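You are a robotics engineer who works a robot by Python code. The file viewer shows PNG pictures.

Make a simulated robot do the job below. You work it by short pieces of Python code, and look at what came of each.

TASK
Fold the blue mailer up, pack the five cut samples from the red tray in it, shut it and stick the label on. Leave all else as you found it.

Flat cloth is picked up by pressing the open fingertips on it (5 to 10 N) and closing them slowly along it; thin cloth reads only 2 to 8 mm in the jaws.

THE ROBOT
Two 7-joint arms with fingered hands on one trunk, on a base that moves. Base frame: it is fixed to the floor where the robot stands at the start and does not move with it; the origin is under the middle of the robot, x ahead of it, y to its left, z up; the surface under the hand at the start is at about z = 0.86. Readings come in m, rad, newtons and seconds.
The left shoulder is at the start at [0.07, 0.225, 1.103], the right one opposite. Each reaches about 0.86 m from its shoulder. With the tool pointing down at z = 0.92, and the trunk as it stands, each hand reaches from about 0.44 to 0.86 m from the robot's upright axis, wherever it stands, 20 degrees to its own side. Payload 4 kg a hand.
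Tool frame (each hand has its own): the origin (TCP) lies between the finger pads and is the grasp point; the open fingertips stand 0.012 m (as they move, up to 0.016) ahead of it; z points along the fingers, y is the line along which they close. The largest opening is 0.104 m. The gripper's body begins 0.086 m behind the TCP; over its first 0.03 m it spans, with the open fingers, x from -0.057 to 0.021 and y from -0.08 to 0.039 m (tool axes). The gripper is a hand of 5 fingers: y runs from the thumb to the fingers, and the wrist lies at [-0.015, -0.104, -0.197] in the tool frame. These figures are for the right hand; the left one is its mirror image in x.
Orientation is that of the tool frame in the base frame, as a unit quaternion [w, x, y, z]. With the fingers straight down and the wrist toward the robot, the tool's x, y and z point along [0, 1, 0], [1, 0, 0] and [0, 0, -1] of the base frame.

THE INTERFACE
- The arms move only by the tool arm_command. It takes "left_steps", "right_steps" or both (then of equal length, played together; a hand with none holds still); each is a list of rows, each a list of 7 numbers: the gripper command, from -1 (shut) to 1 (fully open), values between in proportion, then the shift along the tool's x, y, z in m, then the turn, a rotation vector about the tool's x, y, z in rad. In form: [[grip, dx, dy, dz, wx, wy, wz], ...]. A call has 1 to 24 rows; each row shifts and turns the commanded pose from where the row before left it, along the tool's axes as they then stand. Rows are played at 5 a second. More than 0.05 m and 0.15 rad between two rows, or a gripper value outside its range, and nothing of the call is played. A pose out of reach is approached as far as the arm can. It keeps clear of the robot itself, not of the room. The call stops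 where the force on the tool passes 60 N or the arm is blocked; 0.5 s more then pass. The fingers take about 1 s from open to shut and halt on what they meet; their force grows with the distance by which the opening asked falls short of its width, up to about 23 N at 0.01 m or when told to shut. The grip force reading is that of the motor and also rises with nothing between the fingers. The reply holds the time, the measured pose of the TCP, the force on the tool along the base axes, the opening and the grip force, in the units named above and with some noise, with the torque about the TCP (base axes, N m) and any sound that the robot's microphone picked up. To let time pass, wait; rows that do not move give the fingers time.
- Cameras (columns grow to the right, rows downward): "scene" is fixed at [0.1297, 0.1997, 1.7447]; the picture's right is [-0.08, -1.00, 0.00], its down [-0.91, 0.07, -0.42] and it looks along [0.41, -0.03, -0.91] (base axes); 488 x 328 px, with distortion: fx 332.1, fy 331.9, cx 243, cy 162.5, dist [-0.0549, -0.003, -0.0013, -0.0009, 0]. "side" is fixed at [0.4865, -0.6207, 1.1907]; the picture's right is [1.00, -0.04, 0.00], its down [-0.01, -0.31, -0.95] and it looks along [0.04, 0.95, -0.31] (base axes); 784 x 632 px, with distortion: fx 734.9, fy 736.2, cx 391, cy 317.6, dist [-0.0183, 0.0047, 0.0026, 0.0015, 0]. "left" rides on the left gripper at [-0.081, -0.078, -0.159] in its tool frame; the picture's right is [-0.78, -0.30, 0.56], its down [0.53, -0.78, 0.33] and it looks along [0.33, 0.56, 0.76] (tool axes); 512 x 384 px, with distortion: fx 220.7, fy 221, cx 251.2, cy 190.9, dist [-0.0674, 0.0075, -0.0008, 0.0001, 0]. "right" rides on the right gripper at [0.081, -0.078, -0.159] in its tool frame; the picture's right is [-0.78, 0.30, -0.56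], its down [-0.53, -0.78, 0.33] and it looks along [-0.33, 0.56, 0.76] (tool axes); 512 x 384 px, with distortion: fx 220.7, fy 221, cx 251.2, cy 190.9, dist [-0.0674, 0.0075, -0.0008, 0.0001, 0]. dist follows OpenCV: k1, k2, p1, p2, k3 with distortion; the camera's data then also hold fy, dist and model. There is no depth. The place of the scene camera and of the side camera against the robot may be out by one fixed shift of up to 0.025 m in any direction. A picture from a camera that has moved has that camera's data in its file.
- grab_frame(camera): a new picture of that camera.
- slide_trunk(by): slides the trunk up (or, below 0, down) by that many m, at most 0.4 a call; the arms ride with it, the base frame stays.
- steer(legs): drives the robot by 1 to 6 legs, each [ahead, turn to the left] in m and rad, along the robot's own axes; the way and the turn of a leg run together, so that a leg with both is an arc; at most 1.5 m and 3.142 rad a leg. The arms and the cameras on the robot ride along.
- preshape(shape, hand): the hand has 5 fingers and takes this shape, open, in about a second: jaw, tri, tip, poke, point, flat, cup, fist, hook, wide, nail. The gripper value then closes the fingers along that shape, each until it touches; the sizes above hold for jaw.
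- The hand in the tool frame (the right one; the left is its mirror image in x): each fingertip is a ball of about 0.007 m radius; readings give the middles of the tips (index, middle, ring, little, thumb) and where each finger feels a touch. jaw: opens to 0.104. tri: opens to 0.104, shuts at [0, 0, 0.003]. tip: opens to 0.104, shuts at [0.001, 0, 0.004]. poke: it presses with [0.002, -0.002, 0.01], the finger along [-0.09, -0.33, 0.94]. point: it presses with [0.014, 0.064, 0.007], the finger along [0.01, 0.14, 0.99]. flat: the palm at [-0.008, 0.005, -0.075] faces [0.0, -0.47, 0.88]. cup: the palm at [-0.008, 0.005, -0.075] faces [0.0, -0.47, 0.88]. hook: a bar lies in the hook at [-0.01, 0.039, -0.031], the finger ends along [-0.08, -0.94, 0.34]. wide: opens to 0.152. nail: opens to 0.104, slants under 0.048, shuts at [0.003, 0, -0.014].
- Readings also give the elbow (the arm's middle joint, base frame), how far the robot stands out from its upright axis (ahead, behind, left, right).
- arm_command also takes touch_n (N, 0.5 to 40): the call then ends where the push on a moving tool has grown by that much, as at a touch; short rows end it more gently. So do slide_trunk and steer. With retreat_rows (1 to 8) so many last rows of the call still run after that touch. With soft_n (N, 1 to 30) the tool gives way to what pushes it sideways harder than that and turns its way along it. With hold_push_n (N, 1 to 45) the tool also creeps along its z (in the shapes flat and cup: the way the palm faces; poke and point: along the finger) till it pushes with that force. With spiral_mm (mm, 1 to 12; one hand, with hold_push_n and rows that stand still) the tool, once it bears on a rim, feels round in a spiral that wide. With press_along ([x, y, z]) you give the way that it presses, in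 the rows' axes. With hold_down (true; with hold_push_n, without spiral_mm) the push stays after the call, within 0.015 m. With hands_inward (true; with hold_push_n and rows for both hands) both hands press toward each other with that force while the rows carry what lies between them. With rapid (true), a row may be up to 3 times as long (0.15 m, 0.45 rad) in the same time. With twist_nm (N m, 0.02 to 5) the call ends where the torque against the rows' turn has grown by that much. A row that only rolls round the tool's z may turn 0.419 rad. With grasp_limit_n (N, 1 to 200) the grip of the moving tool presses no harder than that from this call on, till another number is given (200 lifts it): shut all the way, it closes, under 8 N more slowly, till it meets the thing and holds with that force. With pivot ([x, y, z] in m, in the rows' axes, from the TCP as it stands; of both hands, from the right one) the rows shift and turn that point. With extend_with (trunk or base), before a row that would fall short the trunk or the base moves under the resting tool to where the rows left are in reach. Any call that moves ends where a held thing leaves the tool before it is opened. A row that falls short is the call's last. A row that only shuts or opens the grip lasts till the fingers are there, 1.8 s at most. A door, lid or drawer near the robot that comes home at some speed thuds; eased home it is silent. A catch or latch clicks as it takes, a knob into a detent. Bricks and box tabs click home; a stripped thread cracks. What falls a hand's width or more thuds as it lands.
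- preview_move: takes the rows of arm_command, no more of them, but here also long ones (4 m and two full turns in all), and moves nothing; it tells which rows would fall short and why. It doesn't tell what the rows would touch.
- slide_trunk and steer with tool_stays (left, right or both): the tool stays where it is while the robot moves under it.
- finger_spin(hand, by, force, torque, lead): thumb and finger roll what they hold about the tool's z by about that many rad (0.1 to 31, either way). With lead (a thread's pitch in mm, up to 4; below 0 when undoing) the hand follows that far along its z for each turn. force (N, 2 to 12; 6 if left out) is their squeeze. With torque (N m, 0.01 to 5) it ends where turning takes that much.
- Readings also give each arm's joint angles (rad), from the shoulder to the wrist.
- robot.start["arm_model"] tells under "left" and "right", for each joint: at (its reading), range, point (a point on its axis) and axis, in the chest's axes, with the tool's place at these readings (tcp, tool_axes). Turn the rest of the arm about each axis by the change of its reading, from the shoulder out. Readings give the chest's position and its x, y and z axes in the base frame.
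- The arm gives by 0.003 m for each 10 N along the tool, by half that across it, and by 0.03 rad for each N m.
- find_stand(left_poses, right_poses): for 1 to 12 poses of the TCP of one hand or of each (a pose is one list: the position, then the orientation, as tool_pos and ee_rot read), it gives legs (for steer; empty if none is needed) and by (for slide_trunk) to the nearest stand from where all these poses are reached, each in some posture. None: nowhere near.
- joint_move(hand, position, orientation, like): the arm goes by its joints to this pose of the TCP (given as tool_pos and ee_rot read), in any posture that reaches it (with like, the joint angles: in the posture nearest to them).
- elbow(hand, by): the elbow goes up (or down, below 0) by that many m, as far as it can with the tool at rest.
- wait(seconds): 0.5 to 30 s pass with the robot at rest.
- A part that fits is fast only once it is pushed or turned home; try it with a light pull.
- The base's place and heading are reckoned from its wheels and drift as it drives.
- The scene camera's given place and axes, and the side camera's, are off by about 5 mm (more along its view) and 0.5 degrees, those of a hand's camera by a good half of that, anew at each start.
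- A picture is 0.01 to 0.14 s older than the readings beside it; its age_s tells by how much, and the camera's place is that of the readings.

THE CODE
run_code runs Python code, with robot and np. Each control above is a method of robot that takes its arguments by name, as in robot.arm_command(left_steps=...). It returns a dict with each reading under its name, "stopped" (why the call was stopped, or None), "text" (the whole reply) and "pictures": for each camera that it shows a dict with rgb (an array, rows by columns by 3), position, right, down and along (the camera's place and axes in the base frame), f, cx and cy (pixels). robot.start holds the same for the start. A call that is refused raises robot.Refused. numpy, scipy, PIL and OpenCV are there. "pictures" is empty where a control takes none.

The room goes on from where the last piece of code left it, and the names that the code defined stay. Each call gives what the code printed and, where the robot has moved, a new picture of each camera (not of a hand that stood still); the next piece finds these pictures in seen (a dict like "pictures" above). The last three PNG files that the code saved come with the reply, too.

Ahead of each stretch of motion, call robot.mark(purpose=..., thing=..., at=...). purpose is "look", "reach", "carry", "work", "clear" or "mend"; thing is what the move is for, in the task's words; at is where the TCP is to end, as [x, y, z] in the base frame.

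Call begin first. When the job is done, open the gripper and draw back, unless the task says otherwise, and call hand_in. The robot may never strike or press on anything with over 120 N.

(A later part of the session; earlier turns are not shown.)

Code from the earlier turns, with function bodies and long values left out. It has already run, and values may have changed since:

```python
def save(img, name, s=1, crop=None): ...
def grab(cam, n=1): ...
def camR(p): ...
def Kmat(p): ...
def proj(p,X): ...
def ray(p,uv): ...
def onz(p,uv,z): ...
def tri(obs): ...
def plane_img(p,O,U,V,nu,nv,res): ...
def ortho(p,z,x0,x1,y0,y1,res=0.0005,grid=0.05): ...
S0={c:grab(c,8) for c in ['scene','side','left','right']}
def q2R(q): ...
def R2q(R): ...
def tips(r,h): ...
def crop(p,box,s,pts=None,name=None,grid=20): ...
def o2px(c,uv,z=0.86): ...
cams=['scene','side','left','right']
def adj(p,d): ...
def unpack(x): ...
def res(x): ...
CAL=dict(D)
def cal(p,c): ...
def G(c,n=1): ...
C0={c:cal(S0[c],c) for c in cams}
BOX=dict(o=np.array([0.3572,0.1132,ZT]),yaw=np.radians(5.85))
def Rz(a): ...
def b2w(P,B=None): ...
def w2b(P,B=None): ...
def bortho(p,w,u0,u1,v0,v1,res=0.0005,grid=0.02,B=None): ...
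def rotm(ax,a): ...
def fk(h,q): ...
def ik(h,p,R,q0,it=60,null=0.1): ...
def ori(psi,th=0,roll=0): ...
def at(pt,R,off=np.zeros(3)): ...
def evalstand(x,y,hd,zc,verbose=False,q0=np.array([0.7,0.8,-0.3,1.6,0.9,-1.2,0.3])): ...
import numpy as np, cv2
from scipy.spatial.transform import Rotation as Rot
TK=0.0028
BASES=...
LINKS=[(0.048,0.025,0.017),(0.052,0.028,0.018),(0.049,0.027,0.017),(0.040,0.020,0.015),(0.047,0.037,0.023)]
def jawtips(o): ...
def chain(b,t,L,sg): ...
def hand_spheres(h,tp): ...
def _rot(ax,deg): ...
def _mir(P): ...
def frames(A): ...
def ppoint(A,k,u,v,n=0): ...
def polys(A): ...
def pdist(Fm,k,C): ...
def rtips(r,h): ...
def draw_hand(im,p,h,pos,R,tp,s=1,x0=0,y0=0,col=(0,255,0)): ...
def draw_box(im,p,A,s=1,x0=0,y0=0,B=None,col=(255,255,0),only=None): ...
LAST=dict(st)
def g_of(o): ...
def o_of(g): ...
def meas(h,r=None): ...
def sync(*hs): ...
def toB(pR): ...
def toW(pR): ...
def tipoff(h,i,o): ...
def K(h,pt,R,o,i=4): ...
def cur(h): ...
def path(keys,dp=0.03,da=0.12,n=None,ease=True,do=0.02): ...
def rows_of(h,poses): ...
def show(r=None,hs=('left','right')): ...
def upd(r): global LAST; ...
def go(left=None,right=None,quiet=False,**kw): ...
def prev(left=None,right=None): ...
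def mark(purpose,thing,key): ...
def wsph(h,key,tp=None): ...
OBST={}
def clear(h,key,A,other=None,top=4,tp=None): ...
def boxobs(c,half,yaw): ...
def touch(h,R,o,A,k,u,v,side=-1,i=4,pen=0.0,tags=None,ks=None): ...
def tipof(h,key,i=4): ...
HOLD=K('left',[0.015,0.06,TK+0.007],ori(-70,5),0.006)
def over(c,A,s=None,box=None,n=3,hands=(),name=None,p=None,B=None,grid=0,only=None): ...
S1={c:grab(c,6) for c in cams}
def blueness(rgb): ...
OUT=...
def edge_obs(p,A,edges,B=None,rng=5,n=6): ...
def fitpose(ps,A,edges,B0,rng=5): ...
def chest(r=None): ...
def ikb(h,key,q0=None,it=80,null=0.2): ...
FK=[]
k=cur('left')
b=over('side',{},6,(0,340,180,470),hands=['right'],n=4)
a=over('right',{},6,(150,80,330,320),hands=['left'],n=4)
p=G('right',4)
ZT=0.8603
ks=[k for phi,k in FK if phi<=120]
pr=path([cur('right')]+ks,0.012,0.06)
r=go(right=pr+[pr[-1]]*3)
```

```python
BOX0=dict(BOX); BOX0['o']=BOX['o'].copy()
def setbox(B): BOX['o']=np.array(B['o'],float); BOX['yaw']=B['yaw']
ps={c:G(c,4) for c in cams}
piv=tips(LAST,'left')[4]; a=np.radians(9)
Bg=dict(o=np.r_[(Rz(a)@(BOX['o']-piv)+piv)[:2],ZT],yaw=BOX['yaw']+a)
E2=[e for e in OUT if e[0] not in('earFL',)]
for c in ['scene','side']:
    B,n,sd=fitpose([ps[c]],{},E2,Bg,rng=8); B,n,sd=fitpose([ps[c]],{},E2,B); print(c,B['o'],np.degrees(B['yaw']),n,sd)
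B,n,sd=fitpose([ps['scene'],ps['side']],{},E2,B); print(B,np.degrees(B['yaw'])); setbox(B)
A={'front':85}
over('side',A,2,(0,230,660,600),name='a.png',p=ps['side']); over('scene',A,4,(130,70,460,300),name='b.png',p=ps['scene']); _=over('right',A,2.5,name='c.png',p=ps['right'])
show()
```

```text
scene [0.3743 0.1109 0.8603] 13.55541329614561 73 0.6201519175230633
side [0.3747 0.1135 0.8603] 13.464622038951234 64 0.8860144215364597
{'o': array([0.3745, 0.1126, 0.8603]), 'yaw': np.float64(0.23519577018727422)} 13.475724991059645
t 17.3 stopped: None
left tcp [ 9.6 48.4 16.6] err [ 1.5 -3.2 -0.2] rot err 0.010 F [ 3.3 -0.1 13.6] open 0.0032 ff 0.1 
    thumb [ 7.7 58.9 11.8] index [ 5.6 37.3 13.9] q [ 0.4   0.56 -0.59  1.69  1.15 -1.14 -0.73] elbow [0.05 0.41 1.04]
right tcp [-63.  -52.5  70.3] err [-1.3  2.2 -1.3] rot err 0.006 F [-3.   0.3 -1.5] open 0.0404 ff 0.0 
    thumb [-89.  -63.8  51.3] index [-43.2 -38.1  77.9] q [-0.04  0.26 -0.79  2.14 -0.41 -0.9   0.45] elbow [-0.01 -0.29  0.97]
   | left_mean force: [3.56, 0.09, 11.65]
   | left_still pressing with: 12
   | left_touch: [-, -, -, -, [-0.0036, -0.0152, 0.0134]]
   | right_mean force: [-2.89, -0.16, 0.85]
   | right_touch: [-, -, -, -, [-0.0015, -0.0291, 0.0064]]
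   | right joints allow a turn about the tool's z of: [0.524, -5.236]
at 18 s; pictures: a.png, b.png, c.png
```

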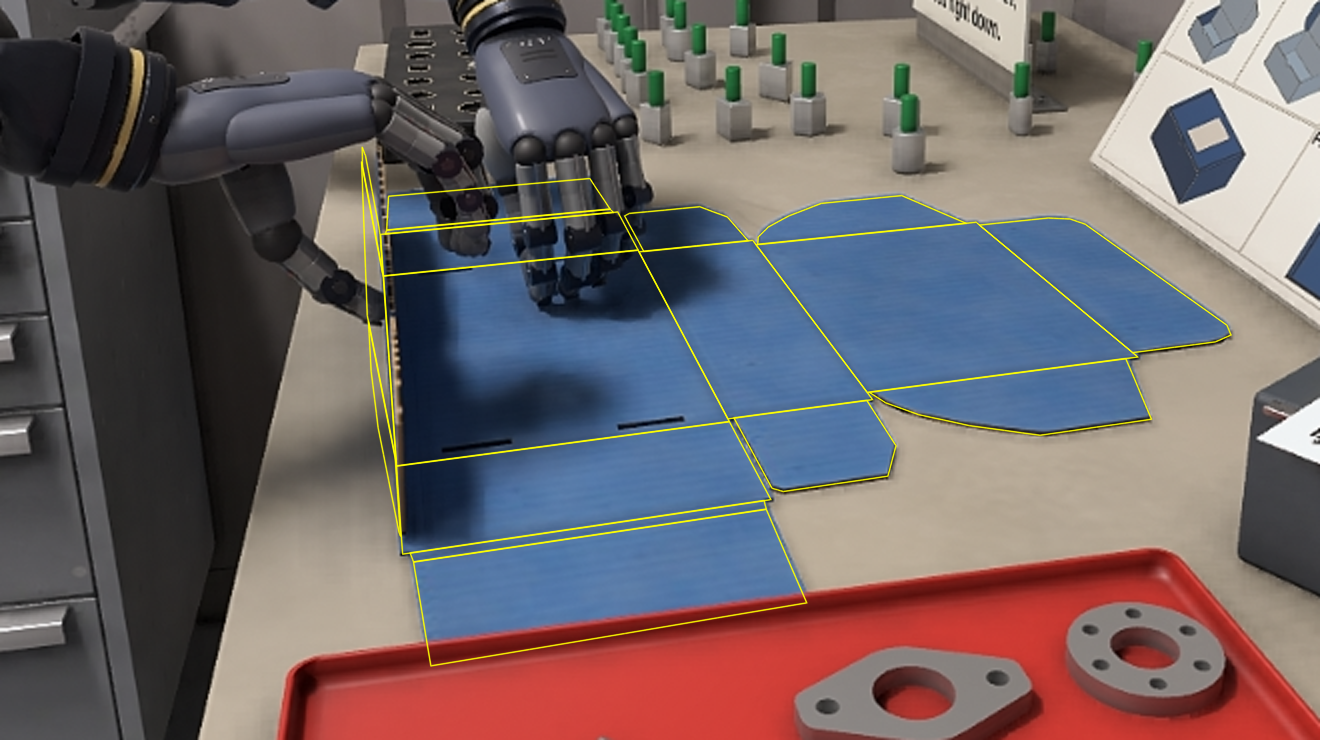

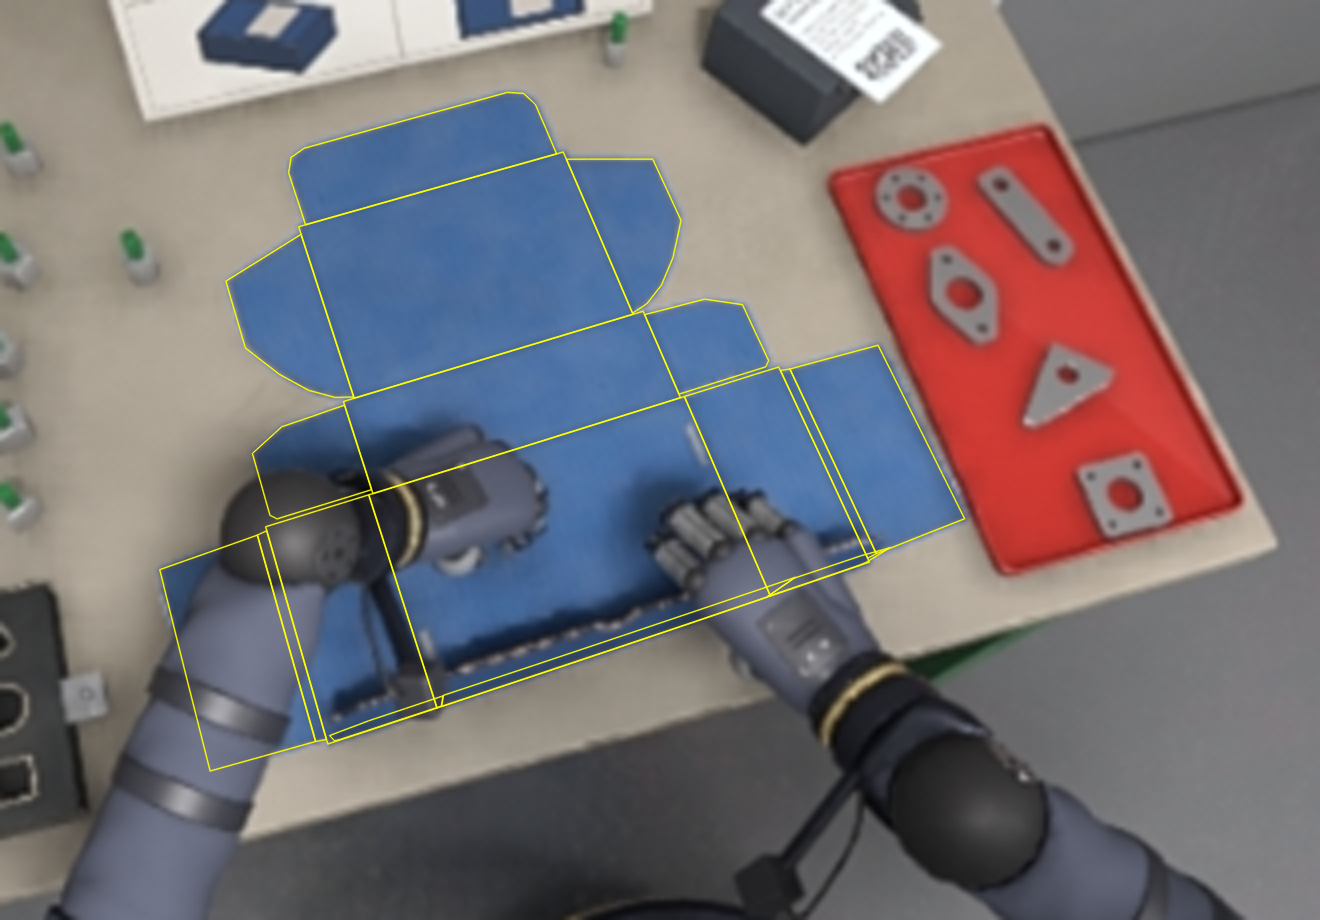

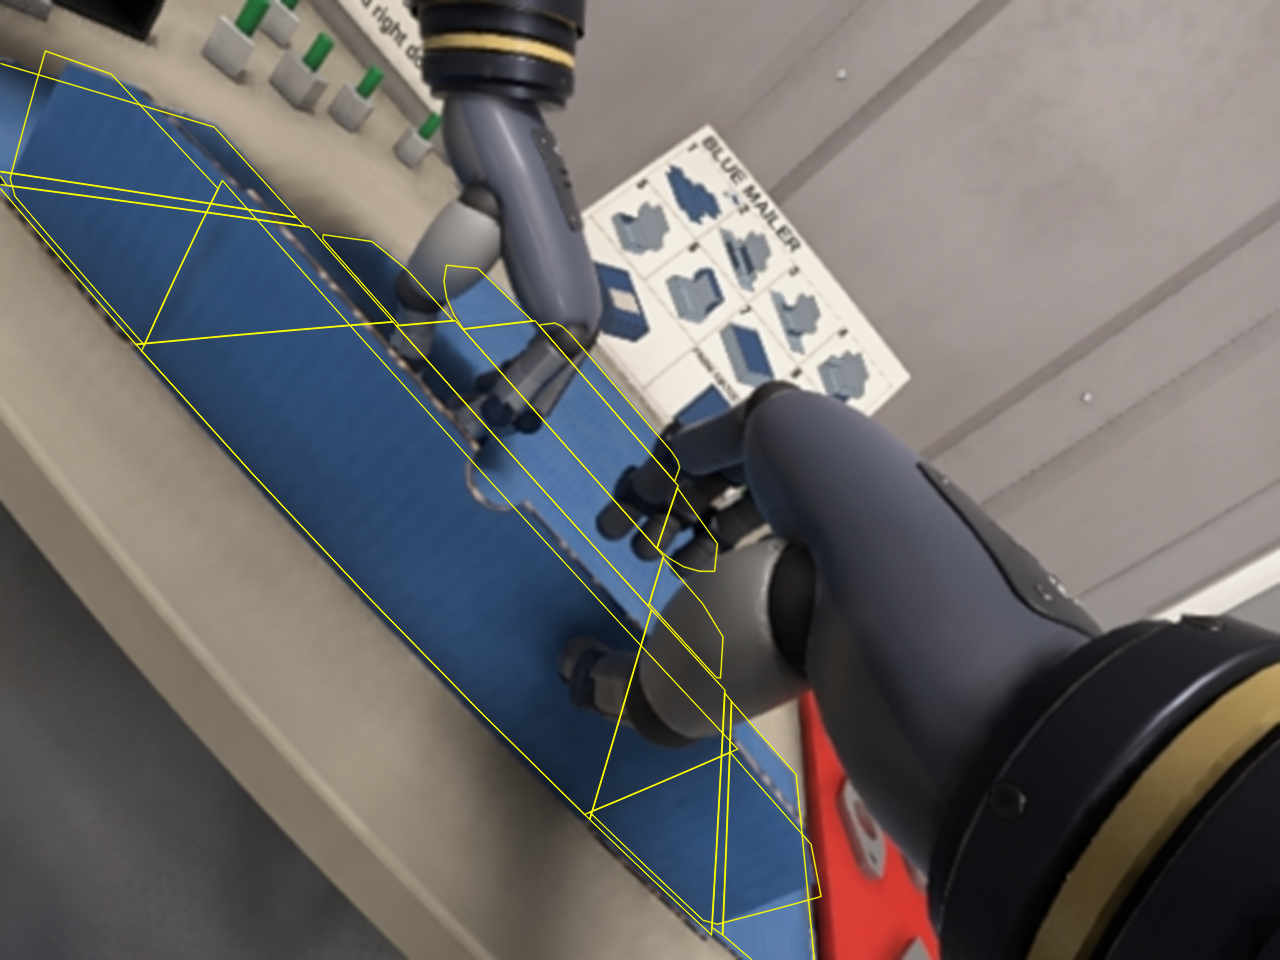

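```python
k=cur('left'); sync('left'); k=cur('left')
mark('work','blue mailer, hold the base down',k)
r=go(left=[k]*4,hold_push_n=24,hold_down=True)
k0=cur('right'); print(tipof('right',k0), LAST['right_fingertips'])
# carry on along the arc with the same contact radius; the thumb trails its command by about 6 mm
t0=tipof('right',k0); c0=np.array([-0.077,t0[1],TK/2]); ks=[]
for d,th in [(10,28),(20,26),(30,24)]:
    ks.append(K('right',c0+_rot([0,1,0],d)@(t0-c0),ori(17.4,th,-8),0.035))
    print(d,tipof('right',ks[-1]),clear('right',ks[-1],{'front':96+d},cur('left'),4))
```

```text
t 19.3 stopped: None
left tcp [10.3 50.6 15.3] err [0. 0. 0.] rot err 0.000 F [ 2.6  3.7 25.4] open 0.0062 ff 0.0 
    thumb [ 6.8 61.3 11.5] index [ 6.4 39.5 12.6] q [ 0.41  0.56 -0.59  1.68  1.15 -1.13 -0.74] elbow [0.05 0.4  1.03]
   | left_mean force: [2.05, 3.52, 22.24]
   | left_still pressing with: 24
   | left_touch: [-, -, -, -, [-0.0042, -0.0149, 0.0129]]
   | right_mean force: [-2.87, -1.76, -1.0]
   | right_touch: [-, -, -, -, [-0.0026, -0.02, 0.006]]
   | left joints allow a turn about the tool's z of: [2.793, -2.094]
[-0.0803 -0.0625  0.0575] [[0.0066, 0.0245, 0.0038], [-0.0107, 0.0246, 0.0039], [-0.0266, 0.0248, -0.0002], [-0.0431, 0.0267, -0.0118], [0.0, -0.0232, 0.0025]]
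10 [-0.0705 -0.0625  0.0572] front/thumb3 1 front/thumb2 21 earFR/thumb3 46 base/thumb3 47
20 [-0.061  -0.0625  0.0552] front/thumb3 1 front/thumb2 22 base/thumb3 45 earFR/thumb3 46
30 [-0.0518 -0.0625  0.0516] front/thumb3 1 front/thumb2 22 base/thumb3 42 other:index1/index2 42
at 19 s; pictures: scene, right, side
```

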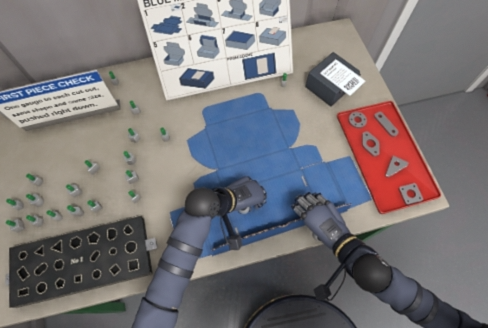

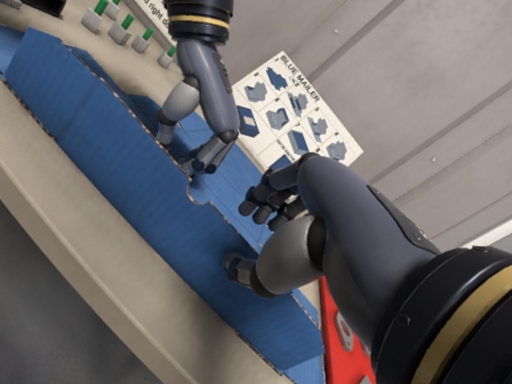

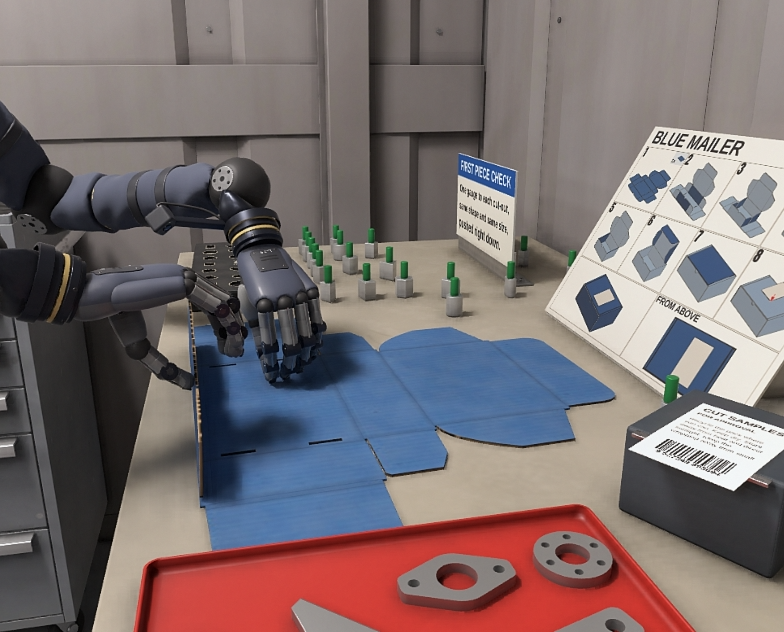

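```python
def rows_of(h,poses):
    p,R,o0=cur(h); rows=[]; os_=[x[2] for x in poses]; oe=os_[-1]
    for p2,R2,o in poses:
        if abs(o-o0)>=0.004 and (abs(o-oe)>=0.004 or o==oe): o0=o
        elif abs(o-oe)<0.004 and abs(o0-oe)>1e-6 and abs(o-o0)>=0.002: o0=oe
        rows.append([g_of(o0)]+list(map(float,R.T@(p2-p)))+list(map(float,Rot.from_matrix(R.T@R2).as_rotvec()))); p,R=p2,R2
    if abs(o0-oe)>1e-6: rows[-1][0]=g_of(oe)
    return rows
ks=[K('right',c0+_rot([0,1,0],d)@(t0-c0),ori(17.4,th,-8),0.035) for d,th in [(8,28),(16,27),(24,26)]]
pr=path([cur('right')]+ks,0.007,0.06)
mark('work','blue mailer, fold the front wall',ks[-1])
r=go(right=pr+[pr[-1]]*3)
def relocate(A,edges,cs=('scene','side'),rng=6,setit=True):
    ps=[G(c,3) for c in cs]; B,n,sd=fitpose(ps,A,edges,BOX,rng); B,n,sd=fitpose(ps,A,edges,B)
    print('box moved',np.round(w2b(B['o'])*1e3,1),'deg',round(np.degrees(B['yaw']-BOX['yaw']),2),'n',n,'sd',round(sd,2),'-> o',B['o'],'yaw',round(np.degrees(B['yaw']),2))
    if setit: setbox(B)
relocate({},E2)
_=over('side',{'front':125},3,(0,230,420,520),name='a.png')
```

```text
t 21.4 stopped: None
right tcp [-41.  -53.5  68.8] err [-3.2  1.   1.8] rot err 0.002 F [-3.5 -0.2 -1.2] open 0.0337 ff 0.1 
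    thumb [-60.7 -60.9  55.4] index [-20.7 -39.2  75.1] q [ 0.05  0.23 -0.78  2.08 -0.33 -0.97  0.41] elbow [ 0.02 -0.28  0.97]
   | left_mean force: [1.03, 3.84, 24.9]
   | left_still pressing with: 24
   | left_touch: [-, -, -, -, [-0.0029, -0.0138, 0.0122]]
   | right_mean force: [-4.32, -0.62, 0.14]
   | right_touch: [-, -, -, -, [-0.0043, -0.0254, 0.0102]]
   | right joints allow a turn about the tool's z of: [0.524, -5.061]
box moved [-0.3 -0.5  0. ] deg 0.15 n 143 sd 0.73 -> o [0.3743 0.1121 0.8603] yaw 13.63
at 21 s; pictures: scene, right, side, a.png
```

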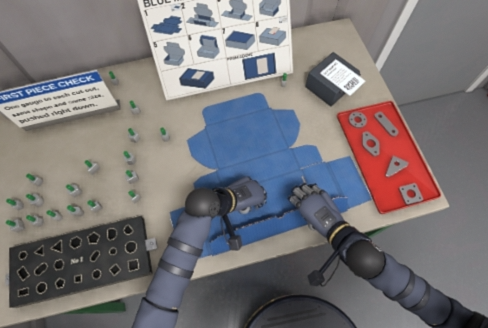

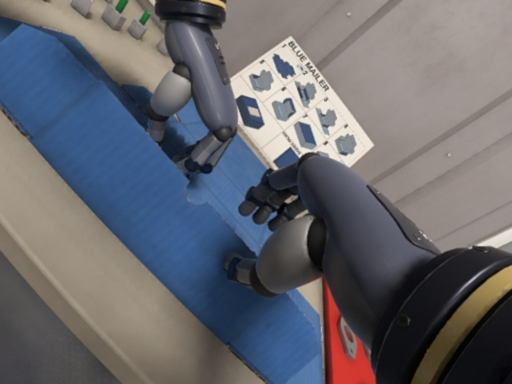

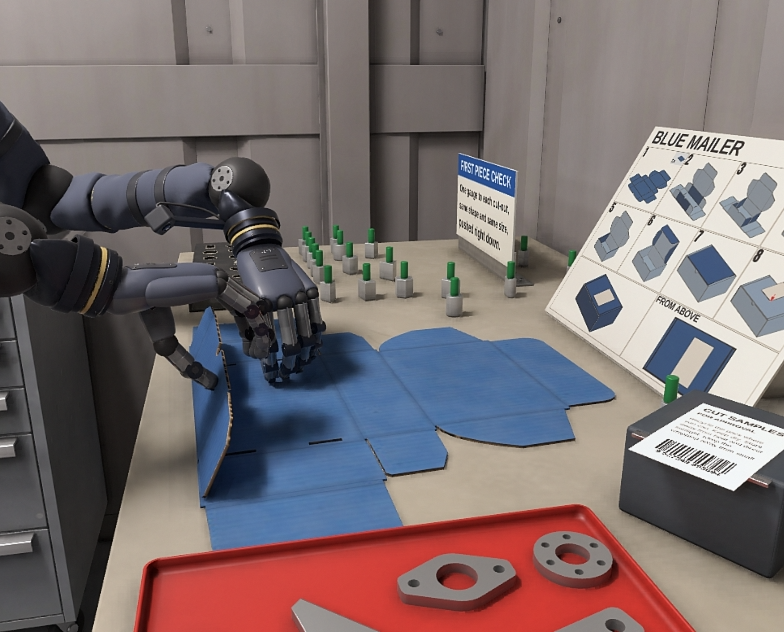

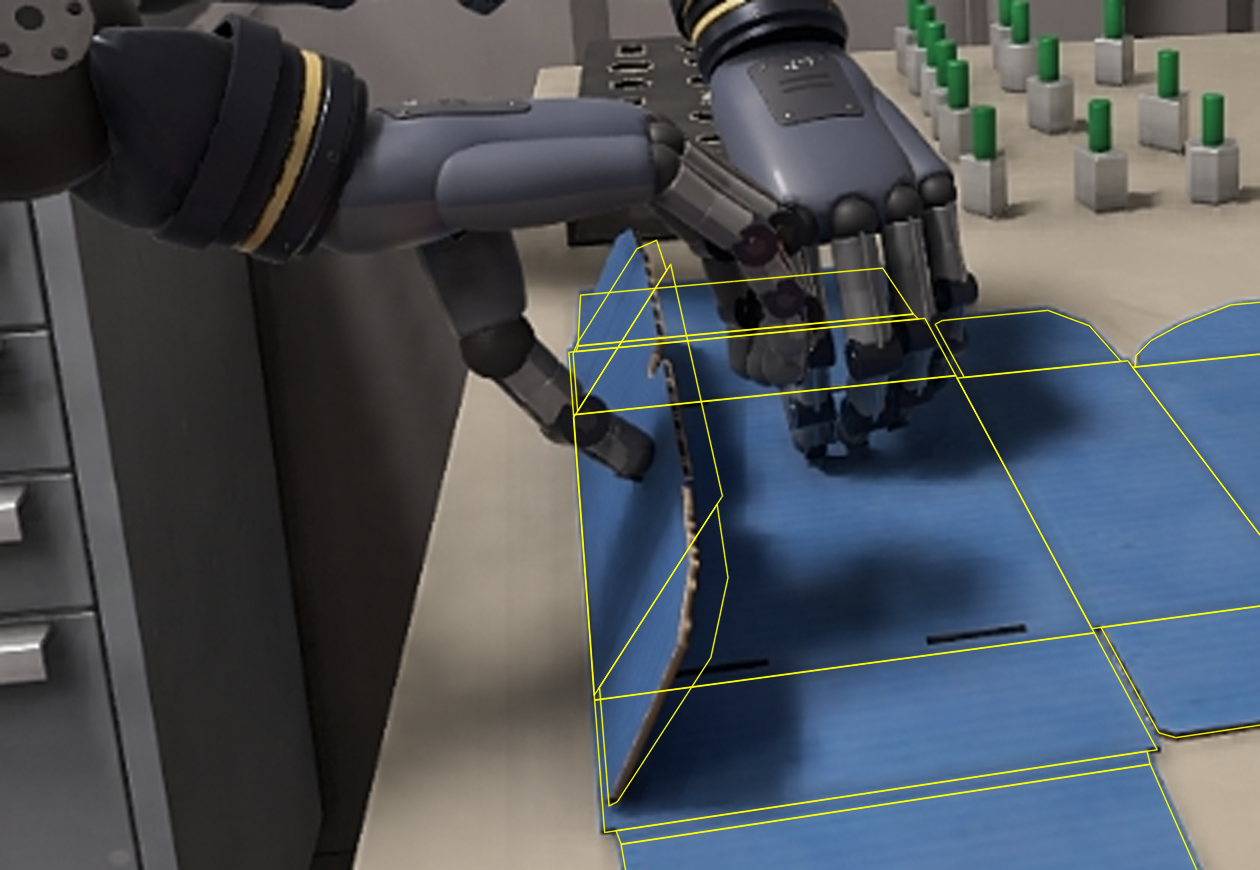

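```python
ks=[K('right',c0+_rot([0,1,0],d)@(t0-c0),ori(17.4,th,-8),0.035) for d,th in [(10,27),(-5,29),(-20,31),(-32,33)]]
pr=path([cur('right')]+ks,0.012,0.06)
mark('clear','blue mailer, front wall',ks[-1])
r=go(right=pr+[pr[-1]]*3)
def angle_of(c,uv,A,k,u,v,joint=None,p=None,rng=(-30,200)):
    p=p or G(c,1); joint=joint or k; aa=np.arange(*rng,0.5)
    e=[np.linalg.norm(proj(p,b2w(ppoint({**A,joint:a},k,u,v)))[0]-uv) for a in aa]; return aa[np.argmin(e)],round(min(e),1)
p=G('side',3); im=crop(p,(40,230,340,530),4,grid=20)
for a,col in [(70,(255,0,0)),(80,(0,255,0)),(90,(255,255,0))]: draw_box(im,p,{'front':a},4,40,230,col=col,only=['earFR','front'])
save(im,'a.png')
```

```text
t 24.1 stopped: None
right tcp [-92.8 -53.7  62. ] err [-0.8  1.  -0.6] rot err 0.002 F [-1.3  0.5  0.3] open 0.034 ff 0.1 
    thumb [-111.9  -62.4   45.1] index [-73.6 -39.3  71.1] q [-0.18  0.29 -0.78  2.16 -0.55 -0.75  0.51] elbow [-0.05 -0.31  0.97]
   | left_mean force: [-0.13, 3.49, 23.53]
   | left_still pressing with: 24
   | left_touch: [-, -, -, -, [-0.0046, -0.0135, 0.0113]]
   | right_mean force: [-0.45, -0.27, -0.18]
   | right_touch: [-, -, -, -, [-0.0015, -0.0189, 0.0045]]
   | right joints allow a turn about the tool's z of: [0.524, -4.712]
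at 24 s; pictures: scene, right, side, a.png
```

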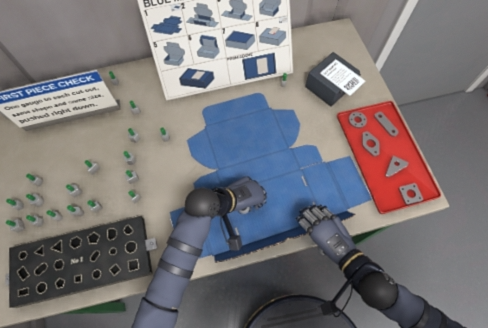

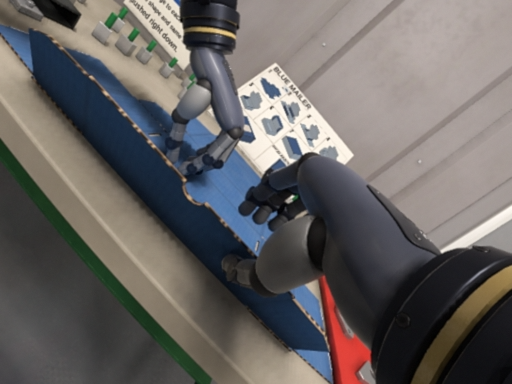

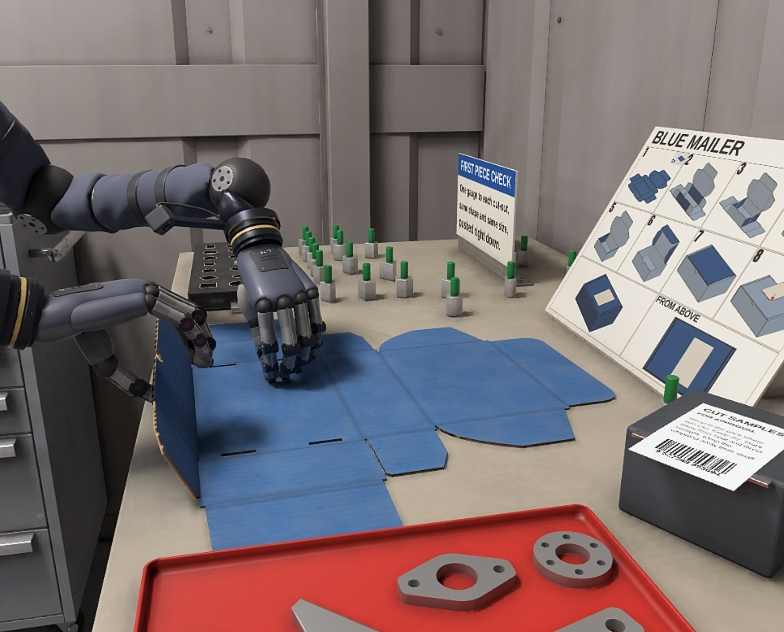

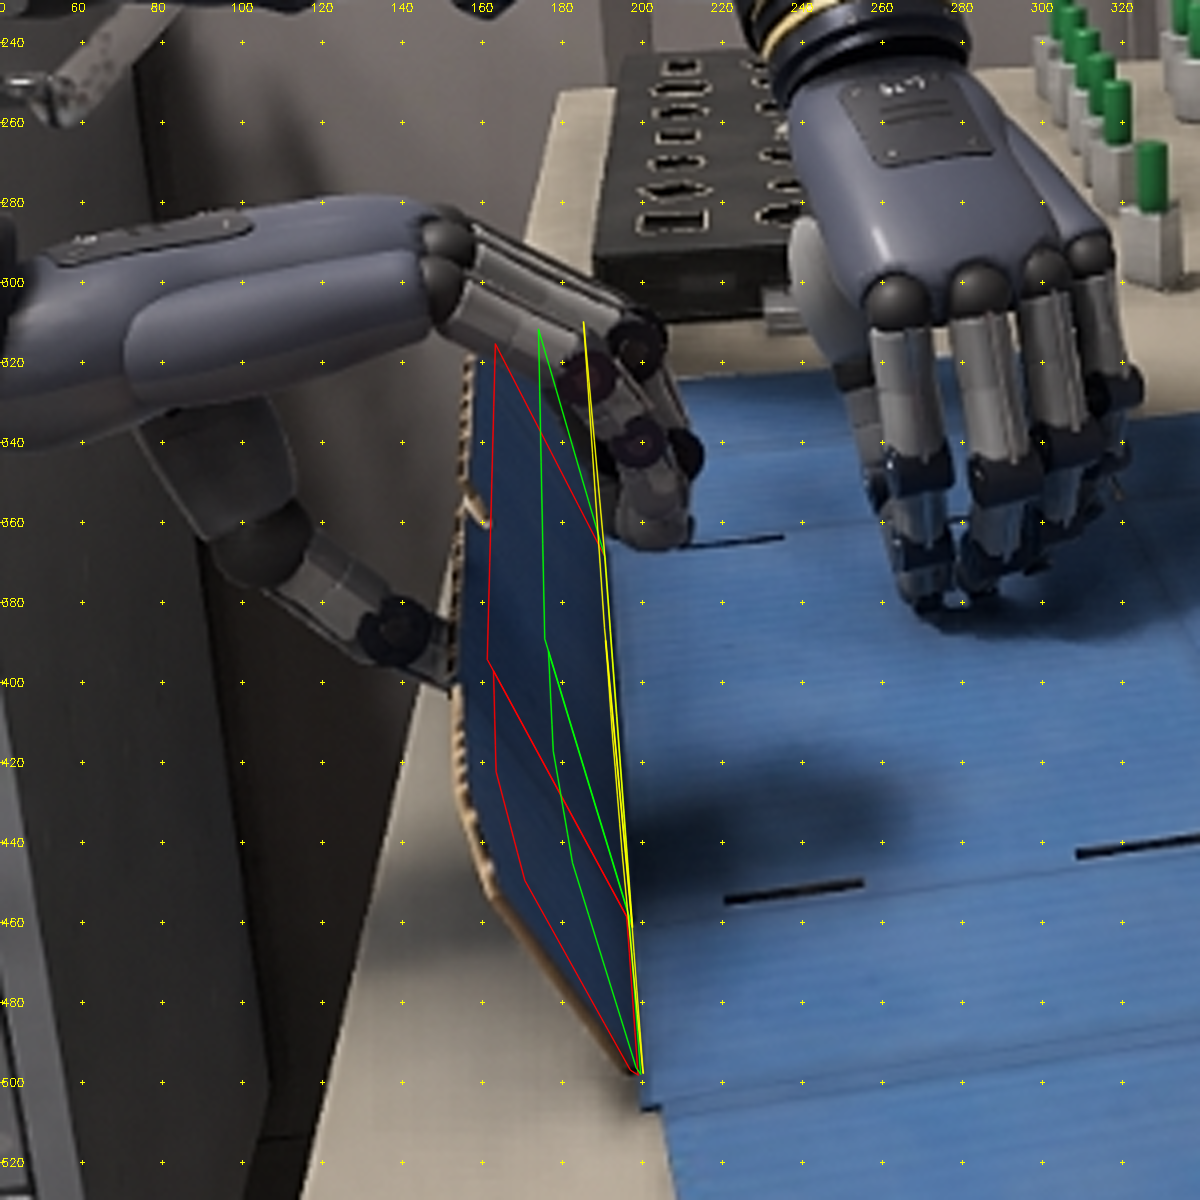

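```python
HL=toB(meas('left'))+(0.006,)
for a in [135,150,160,170]: print(a,clear('left',HL,{'front':a},None,4,tp=rtips(LAST,'left')))
def fkey(phi,th,rho=62,v=-50): return touch('right',ori(17.4,th,-6),0.035,{'front':phi},'front',-77-rho,v)
FK=[(phi,fkey(phi,th)) for phi,th in [(68,33),(90,31),(110,28),(130,24),(150,20),(165,18),(180,18)]]
for phi,k in FK: print(phi,np.round(tipof('right',k)*1e3,1),clear('right',k,{'front':phi},HL,4))
pr=path([cur('right')]+[k for phi,k in FK if phi<=150],0.012,0.06)
mark('work','blue mailer, crease the front wall',pr[-1])
r=go(right=pr+[pr[-1]]*4)
def sideangles(joint,A,angs,only,box=(40,230,340,530),name='a.png',s=4,c='side'):
    p=G(c,3); im=crop(p,box,s,grid=0)
    for a,col in zip(angs,[(255,0,0),(0,255,0),(255,255,0),(255,0,255)]): draw_box(im,p,{**A,joint:a},s,box[0],box[1],col=col,only=only)
    if name: save(im,name)
    return im
_=sideangles('front',{},[130,140,150],['earFR'],(140,270,340,530))
```

```text
135 base/thumb3 0 table/thumb3 3 base/middle2 13 front/thumb1 15
150 base/thumb3 0 table/thumb3 3 front/thumb2 7 front/thumb3 11
160 base/thumb3 0 table/thumb3 3 front/thumb2 4 front/thumb3 5
170 base/thumb3 0 table/thumb3 3 front/index3 5 front/thumb2 8
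68 [-107.9  -50.    55.8] front/thumb3 -0 front/thumb2 13 table/thumb3 49 base/thumb3 54
90 [-85.2 -50.   63.4] front/thumb3 -0 front/thumb2 18 other:index1/index2 54 base/thumb3 54
110 [-63.5 -50.   62.5] front/thumb3 -0 front/thumb2 20 other:index1/index2 39 base/thumb3 53
130 [-43.5 -50.   54.2] front/thumb3 -0 front/thumb2 21 other:index1/index2 30 base/thumb3 44
150 [-27.4 -50.   39.5] front/thumb3 -0 front/thumb2 20 other:index1/index1 27 base/thumb3 30
165 [-19.2 -50.   25.4] front/thumb3 -0 base/thumb3 16 front/thumb2 18 table/thumb3 18
180 [-15.  -50.    9.6] front/thumb3 -0 base/thumb3 -0 table/thumb3 3 front/thumb2 14
t 27.6 stopped: None
right tcp [-12.3 -41.4  59.2] err [-5.7  0.9  8.8] rot err 0.008 F [-14.1  -0.1  15. ] open 0.0347 ff 0.0 
    thumb [-35.4 -49.9  46.6] index [  8.8 -27.4  63.1] q [ 0.26  0.22 -0.86  1.95 -0.19 -1.1   0.5 ] elbow [ 0.09 -0.27  0.98]
   | left_mean force: [1.66, 3.21, 22.65]
   | left_still pressing with: 24
   | left_touch: [-, -, -, -, [-0.0019, -0.0138, 0.011]]
   | right_mean force: [-12.7, -3.25, 14.65]
   | right_touch: [-, -, -, -, [-0.0057, -0.0303, 0.0115]]
   | right joints allow a turn about the tool's z of: [0.698, -4.363]
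at 28 s; pictures: scene, right, side, a.png
```

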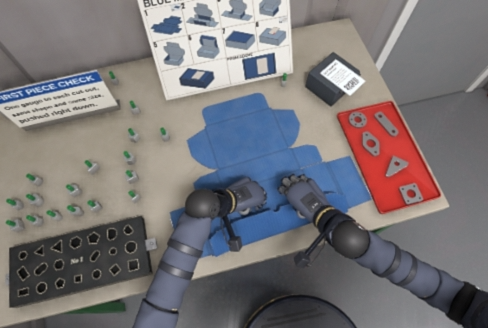

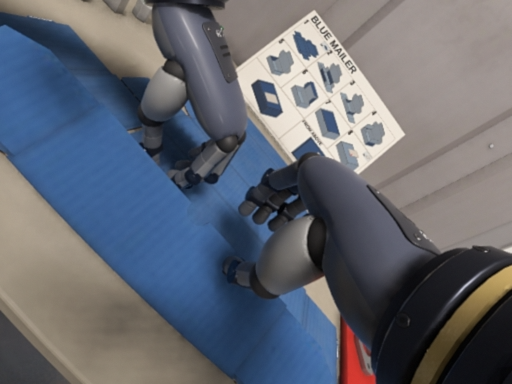

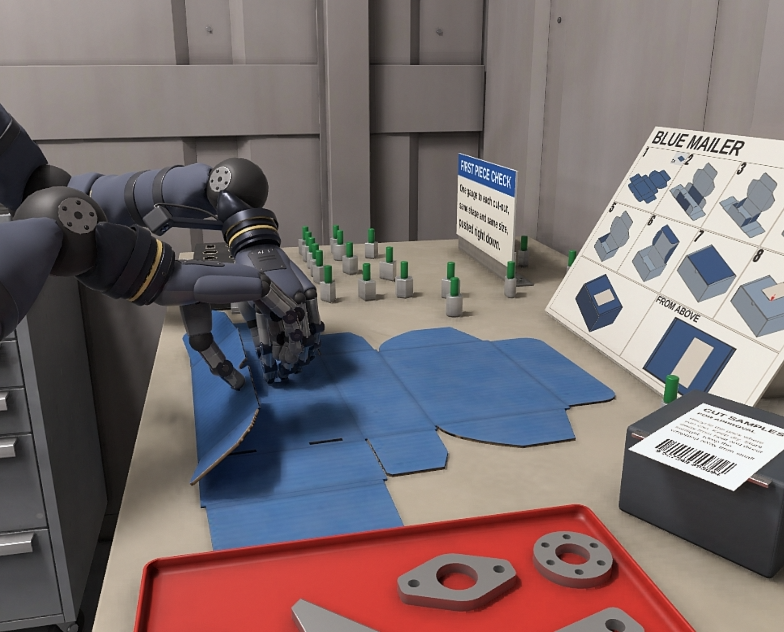

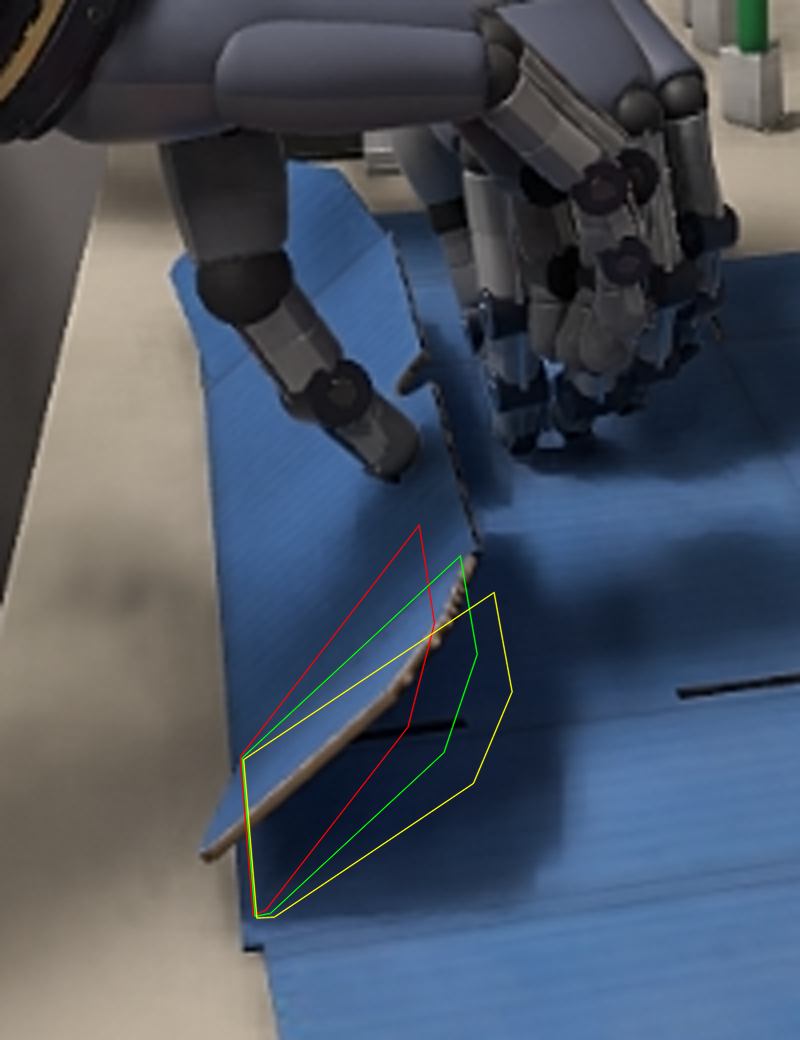

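```python
ks=[fkey(phi,th) for phi,th in [(130,24),(110,28),(90,31),(70,33),(55,35)]]
pr=path([cur('right')]+ks,0.016,0.06)
mark('clear','blue mailer, front wall',pr[-1])
r=go(right=pr+[pr[-1]]*2)
relocate({},E2)
_=sideangles('front',{},[60,70,80],['earFR','front'],(100,270,300,530))
```

```text
t 29.8 stopped: None
right tcp [-101.1  -42.5   64.3] err [1.1 0.4 0.7] rot err 0.005 F [-0.4 -0.   0.5] open 0.0347 ff 0.0 
    thumb [-119.2  -50.6   47.3] index [-82.1 -28.5  74.5] q [-0.12  0.36 -0.89  2.16 -0.68 -0.78  0.72] elbow [-0.03 -0.33  0.97]
   | left_mean force: [1.19, 3.56, 24.0]
   | left_still pressing with: 24
   | left_touch: [-, -, -, -, [-0.0046, -0.0139, 0.012]]
   | right_mean force: [0.45, -0.35, -0.05]
   | right joints allow a turn about the tool's z of: [0.698, -4.014]
box moved [0.5 0.3 0. ] deg -0.02 n 138 sd 0.74 -> o [0.3748 0.1125 0.8603] yaw 13.6
at 30 s; pictures: scene, right, side, a.png
```

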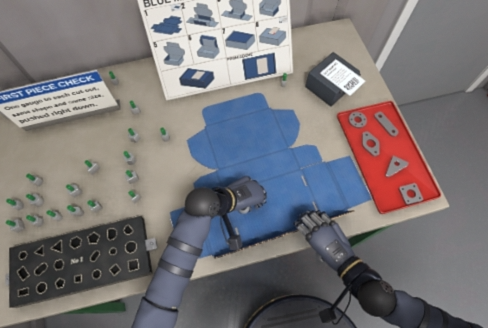

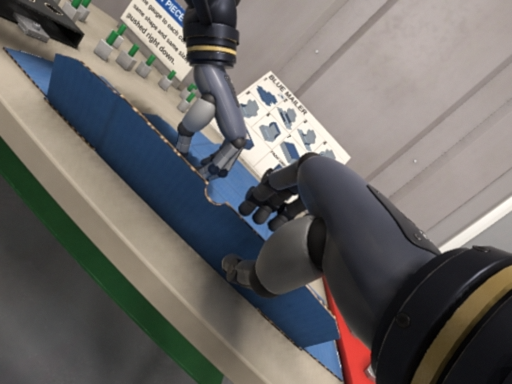

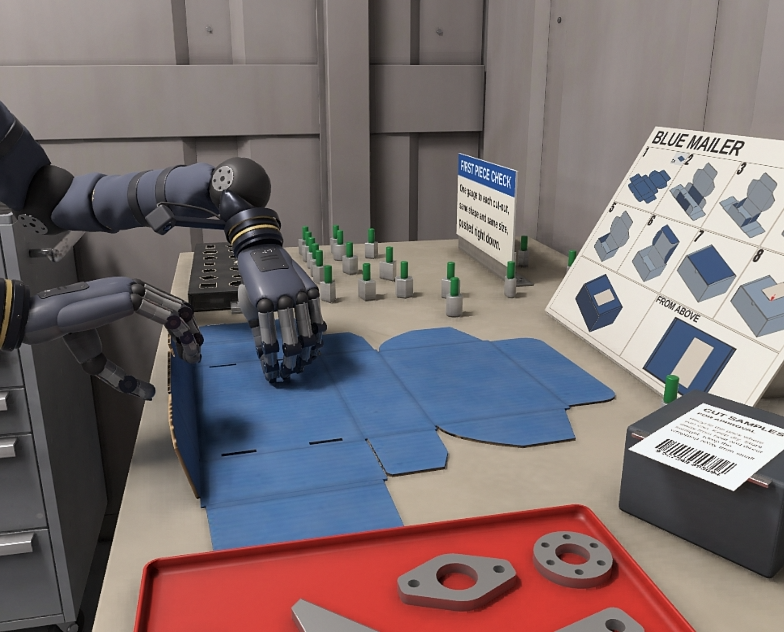

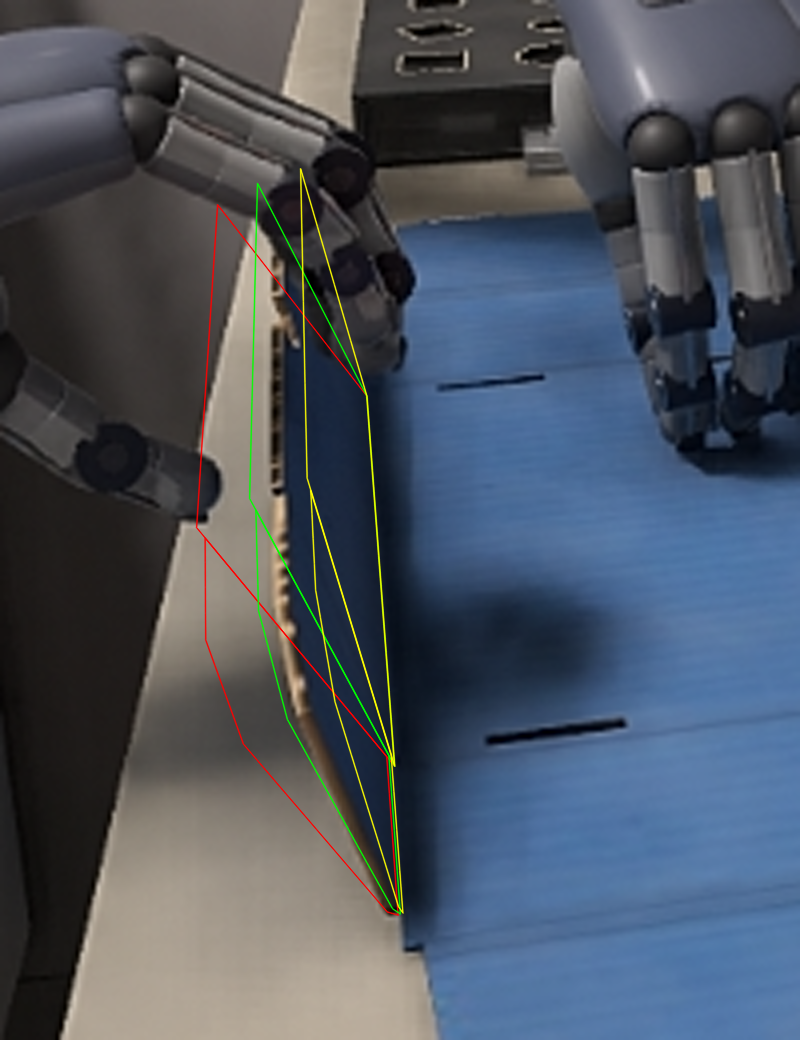

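```python
lib2 = r'''
BASES[3]=[-0.047,0.02,-0.082]; BASES[2]=[-0.028,0.028,-0.085]
_hc={}
_hs0=hand_spheres
def hand_spheres(h,tp):
    key=(h,np.round(np.asarray(tp),4).tobytes())
    if key in _hc: return _hc[key]
    C,Rr,T=_hs0('right',tp); C=list(C);Rr=list(Rr);T=list(T)
    for i,nm in enumerate(['index','middle','ring','little','thumb']):
        c=chain(BASES[i],np.asarray(tp[i],float),LINKS[i],1 if i<4 else -1); e=c[3]-c[2]; e/=np.linalg.norm(e)
        d=np.cross([1.,0,0],e); d/=np.linalg.norm(d); d*=(-1 if i<4 else 1)
        for lx in (-0.0035,0,0.0035):
            C.append(c[3]+0.0056*e+0.007*d+[lx,0,0]); Rr.append(0.0011); T.append(nm+'3')
    for s in (0.3,0.6): 
        C.append(np.array([-0.046,-0.03,-0.112])*(1-s)+BASES[3]*s); Rr.append(0.013); T.append('palm')
    C=np.array(C)
    if h=='left': C[:,0]*=-1
    _hc[key]=(C,np.array(Rr),np.array(T)); return _hc[key]
'''
exec(lib2)
from scipy.optimize import minimize
def envd(C,B=None):
    W=b2w(C,B); e=(W[:,0]-0.246)*0.986+(W[:,1]-0.102)*0.166
    d=np.where(e>0,C[:,2],np.hypot(e,np.maximum(C[:,2],0)))
    return d,np.min([fn(W) for fn in OBST.values()],0)
# dispenser from the pictures
for nm,o in dict(lab_nr=[(C0['side'],(734,490.5)),(cal(S1['scene'],'scene'),(365,80.5))],lab_nl=[(C0['side'],(630,449)),(cal(S1['scene'],'scene'),(349.8,95.3)),(C0['right'],(262,237))]).items():
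    print(nm,*tri(o))
print(onz(cal(S1['scene'],'scene'),[(330.8,105.8),(305.5,86)],ZT), onz(C0['side'],[(620,507),(770,577)],ZT))
BN=dict(o=np.array([0.345,0.128,ZT]),yaw=np.radians(-2))
def stage_cost(x,h,A,k,u,v,B,ks,xprev=None,soft=(),ret=False):
    R=ori(*x[:3]); o=0.104
    Fm=frames(A); n=-Fm[k][0][:,2]; p0=ppoint(A,k,u,v)+n*(TK/2+0.008)
    key=K(h,p0,R,o); C,Rr,T=wsph(h,key); th=np.char.startswith(T,'thumb'); t3=T=='thumb3'
    c=0
    for kk in ks:
        d=pdist(Fm,kk,C)[0]-Rr; need=np.where(t3,-0.002,np.where(th,0.001,0.012))
        c+=(np.maximum(need-d,0)**2).sum()*1e6
    dt,do=envd(C,B); c+=(np.maximum(np.where(t3,0.001,0.01)-(dt-Rr),0)**2).sum()*1e6+(np.maximum(0.02-(do-Rr),0)**2).sum()*1e6
    if xprev is not None: c+=((x-xprev)**2).sum()*0.01
    return key if ret else c
KS=['back','lid','flapR','earBR','tuck','outR','inR','earFR']
Bsave=dict(BOX); setbox(BN)
xp=np.array([-20,30,50.])
for phi,g,k,u,v in [(12,18,'flapR',178,-130),(25,20,'flapR',176,-128),(40,20,'flapR',172,-122),(55,18,'flapR',168,-115),(70,10,'lid',162,-103),(90,8,'back',142,-100),(110,8,'back',140,-100),(130,8,'back',140,-100)]:
    A={'front':75,'back':phi,'flapR':g,'lid':-6*np.cos(np.radians(phi))}
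    best=min([minimize(stage_cost,x0,args=('right',A,k,u,v,BN,KS,xp),method='Nelder-Mead',options=dict(maxfev=250,initial_simplex=x0+np.vstack([np.zeros(3),12*np.eye(3)]))) for x0 in (xp,xp+[20,0,10])],key=lambda s:s.fun)
    xp=best.x; key=stage_cost(xp,'right',A,k,u,v,BN,KS,ret=True); q,e,_=ikb('right',key)
    print(phi,np.round(xp),round(best.fun,1),np.round(tipof('right',key)*1e3),clear('right',key,A,None,5),'ik',np.round(q,1),round(e,3))
setbox(Bsave)
```

```text
lab_nr [ 0.7151 -0.2065  0.9347] [0.0004 0.0004]
lab_nl [ 0.6667 -0.1483  0.934 ] [0.0006 0.0006 0.0007]
[[ 0.682  -0.1126  0.8603]
 [ 0.7639 -0.0453  0.8603]] [[ 0.681  -0.1076  0.8603]
 [ 0.7554 -0.198   0.8603]]
12 [ 1. 47. 56.] 21.8 [ 176. -132.   18.] flapR/thumb3 -5 flapR/thumb2 -0 table/thumb3 9 inR/wrist 12 lid/thumb3 15 ik [ 0.1 -0.3  0.1  1.4 -0.1  0.1  0.8] 0.0
25 [ 3. 50. 67.] 3.5 [ 168. -130.   39.] flapR/thumb3 -3 flapR/thumb2 0 inR/wrist 12 lid/thumb3 13 table/wrist 15 ik [ 0.1 -0.3  0.1  1.4  0.1  0.1  0.8] 0.0
40 [ 9. 45. 77.] 3.8 [ 153. -124.   58.] flapR/thumb3 -1 flapR/thumb2 -0 lid/thumb3 8 back/thumb3 14 earBR/thumb2 16 ik [ 0.1 -0.  -0.2  1.4  0.4  0.   1. ] 0.0
55 [13. 41. 81.] 0.5 [ 135. -118.   71.] flapR/thumb3 -1 flapR/thumb2 1 lid/thumb3 2 back/thumb3 10 earBR/thumb3 13 ik [ 0.1  0.2 -0.3  1.5  0.8  0.   0.9] 0.0
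70 [17. 37. 83.] 0.4 [ 115. -103.   78.] lid/thumb3 -0 flapR/thumb3 0 flapR/thumb2 1 back/thumb3 5 earBR/thumb3 11 ik [ 0.3  0.4 -0.6  1.5  1.2  0.1  0.7] 0.0
90 [19. 34. 79.] 0.2 [  86. -100.   66.] back/thumb3 -1 earBR/thumb2 1 earBR/thumb3 1 lid/thumb3 3 back/thumb2 3 ik [ 0.2  0.4 -0.7  1.5  1.3  0.1  0.6] 0.0
110 [19. 34. 79.] 0.0 [  64. -100.   64.] back/thumb3 -2 earBR/thumb3 2 earBR/thumb2 3 lid/thumb3 5 back/thumb2 5 ik [ 0.2  0.4 -0.6  1.6  1.2  0.1  0.6] 0.0
130 [19. 34. 79.] 0.0 [  44. -100.   56.] back/thumb3 -2 earBR/thumb3 3 lid/thumb3 4 earBR/thumb2 4 back/thumb2 6 ik [ 0.1  0.4 -0.6  1.6  1.1  0.1  0.7] 0.0
at 30 s; pictures: none, as the robot has not moved
```

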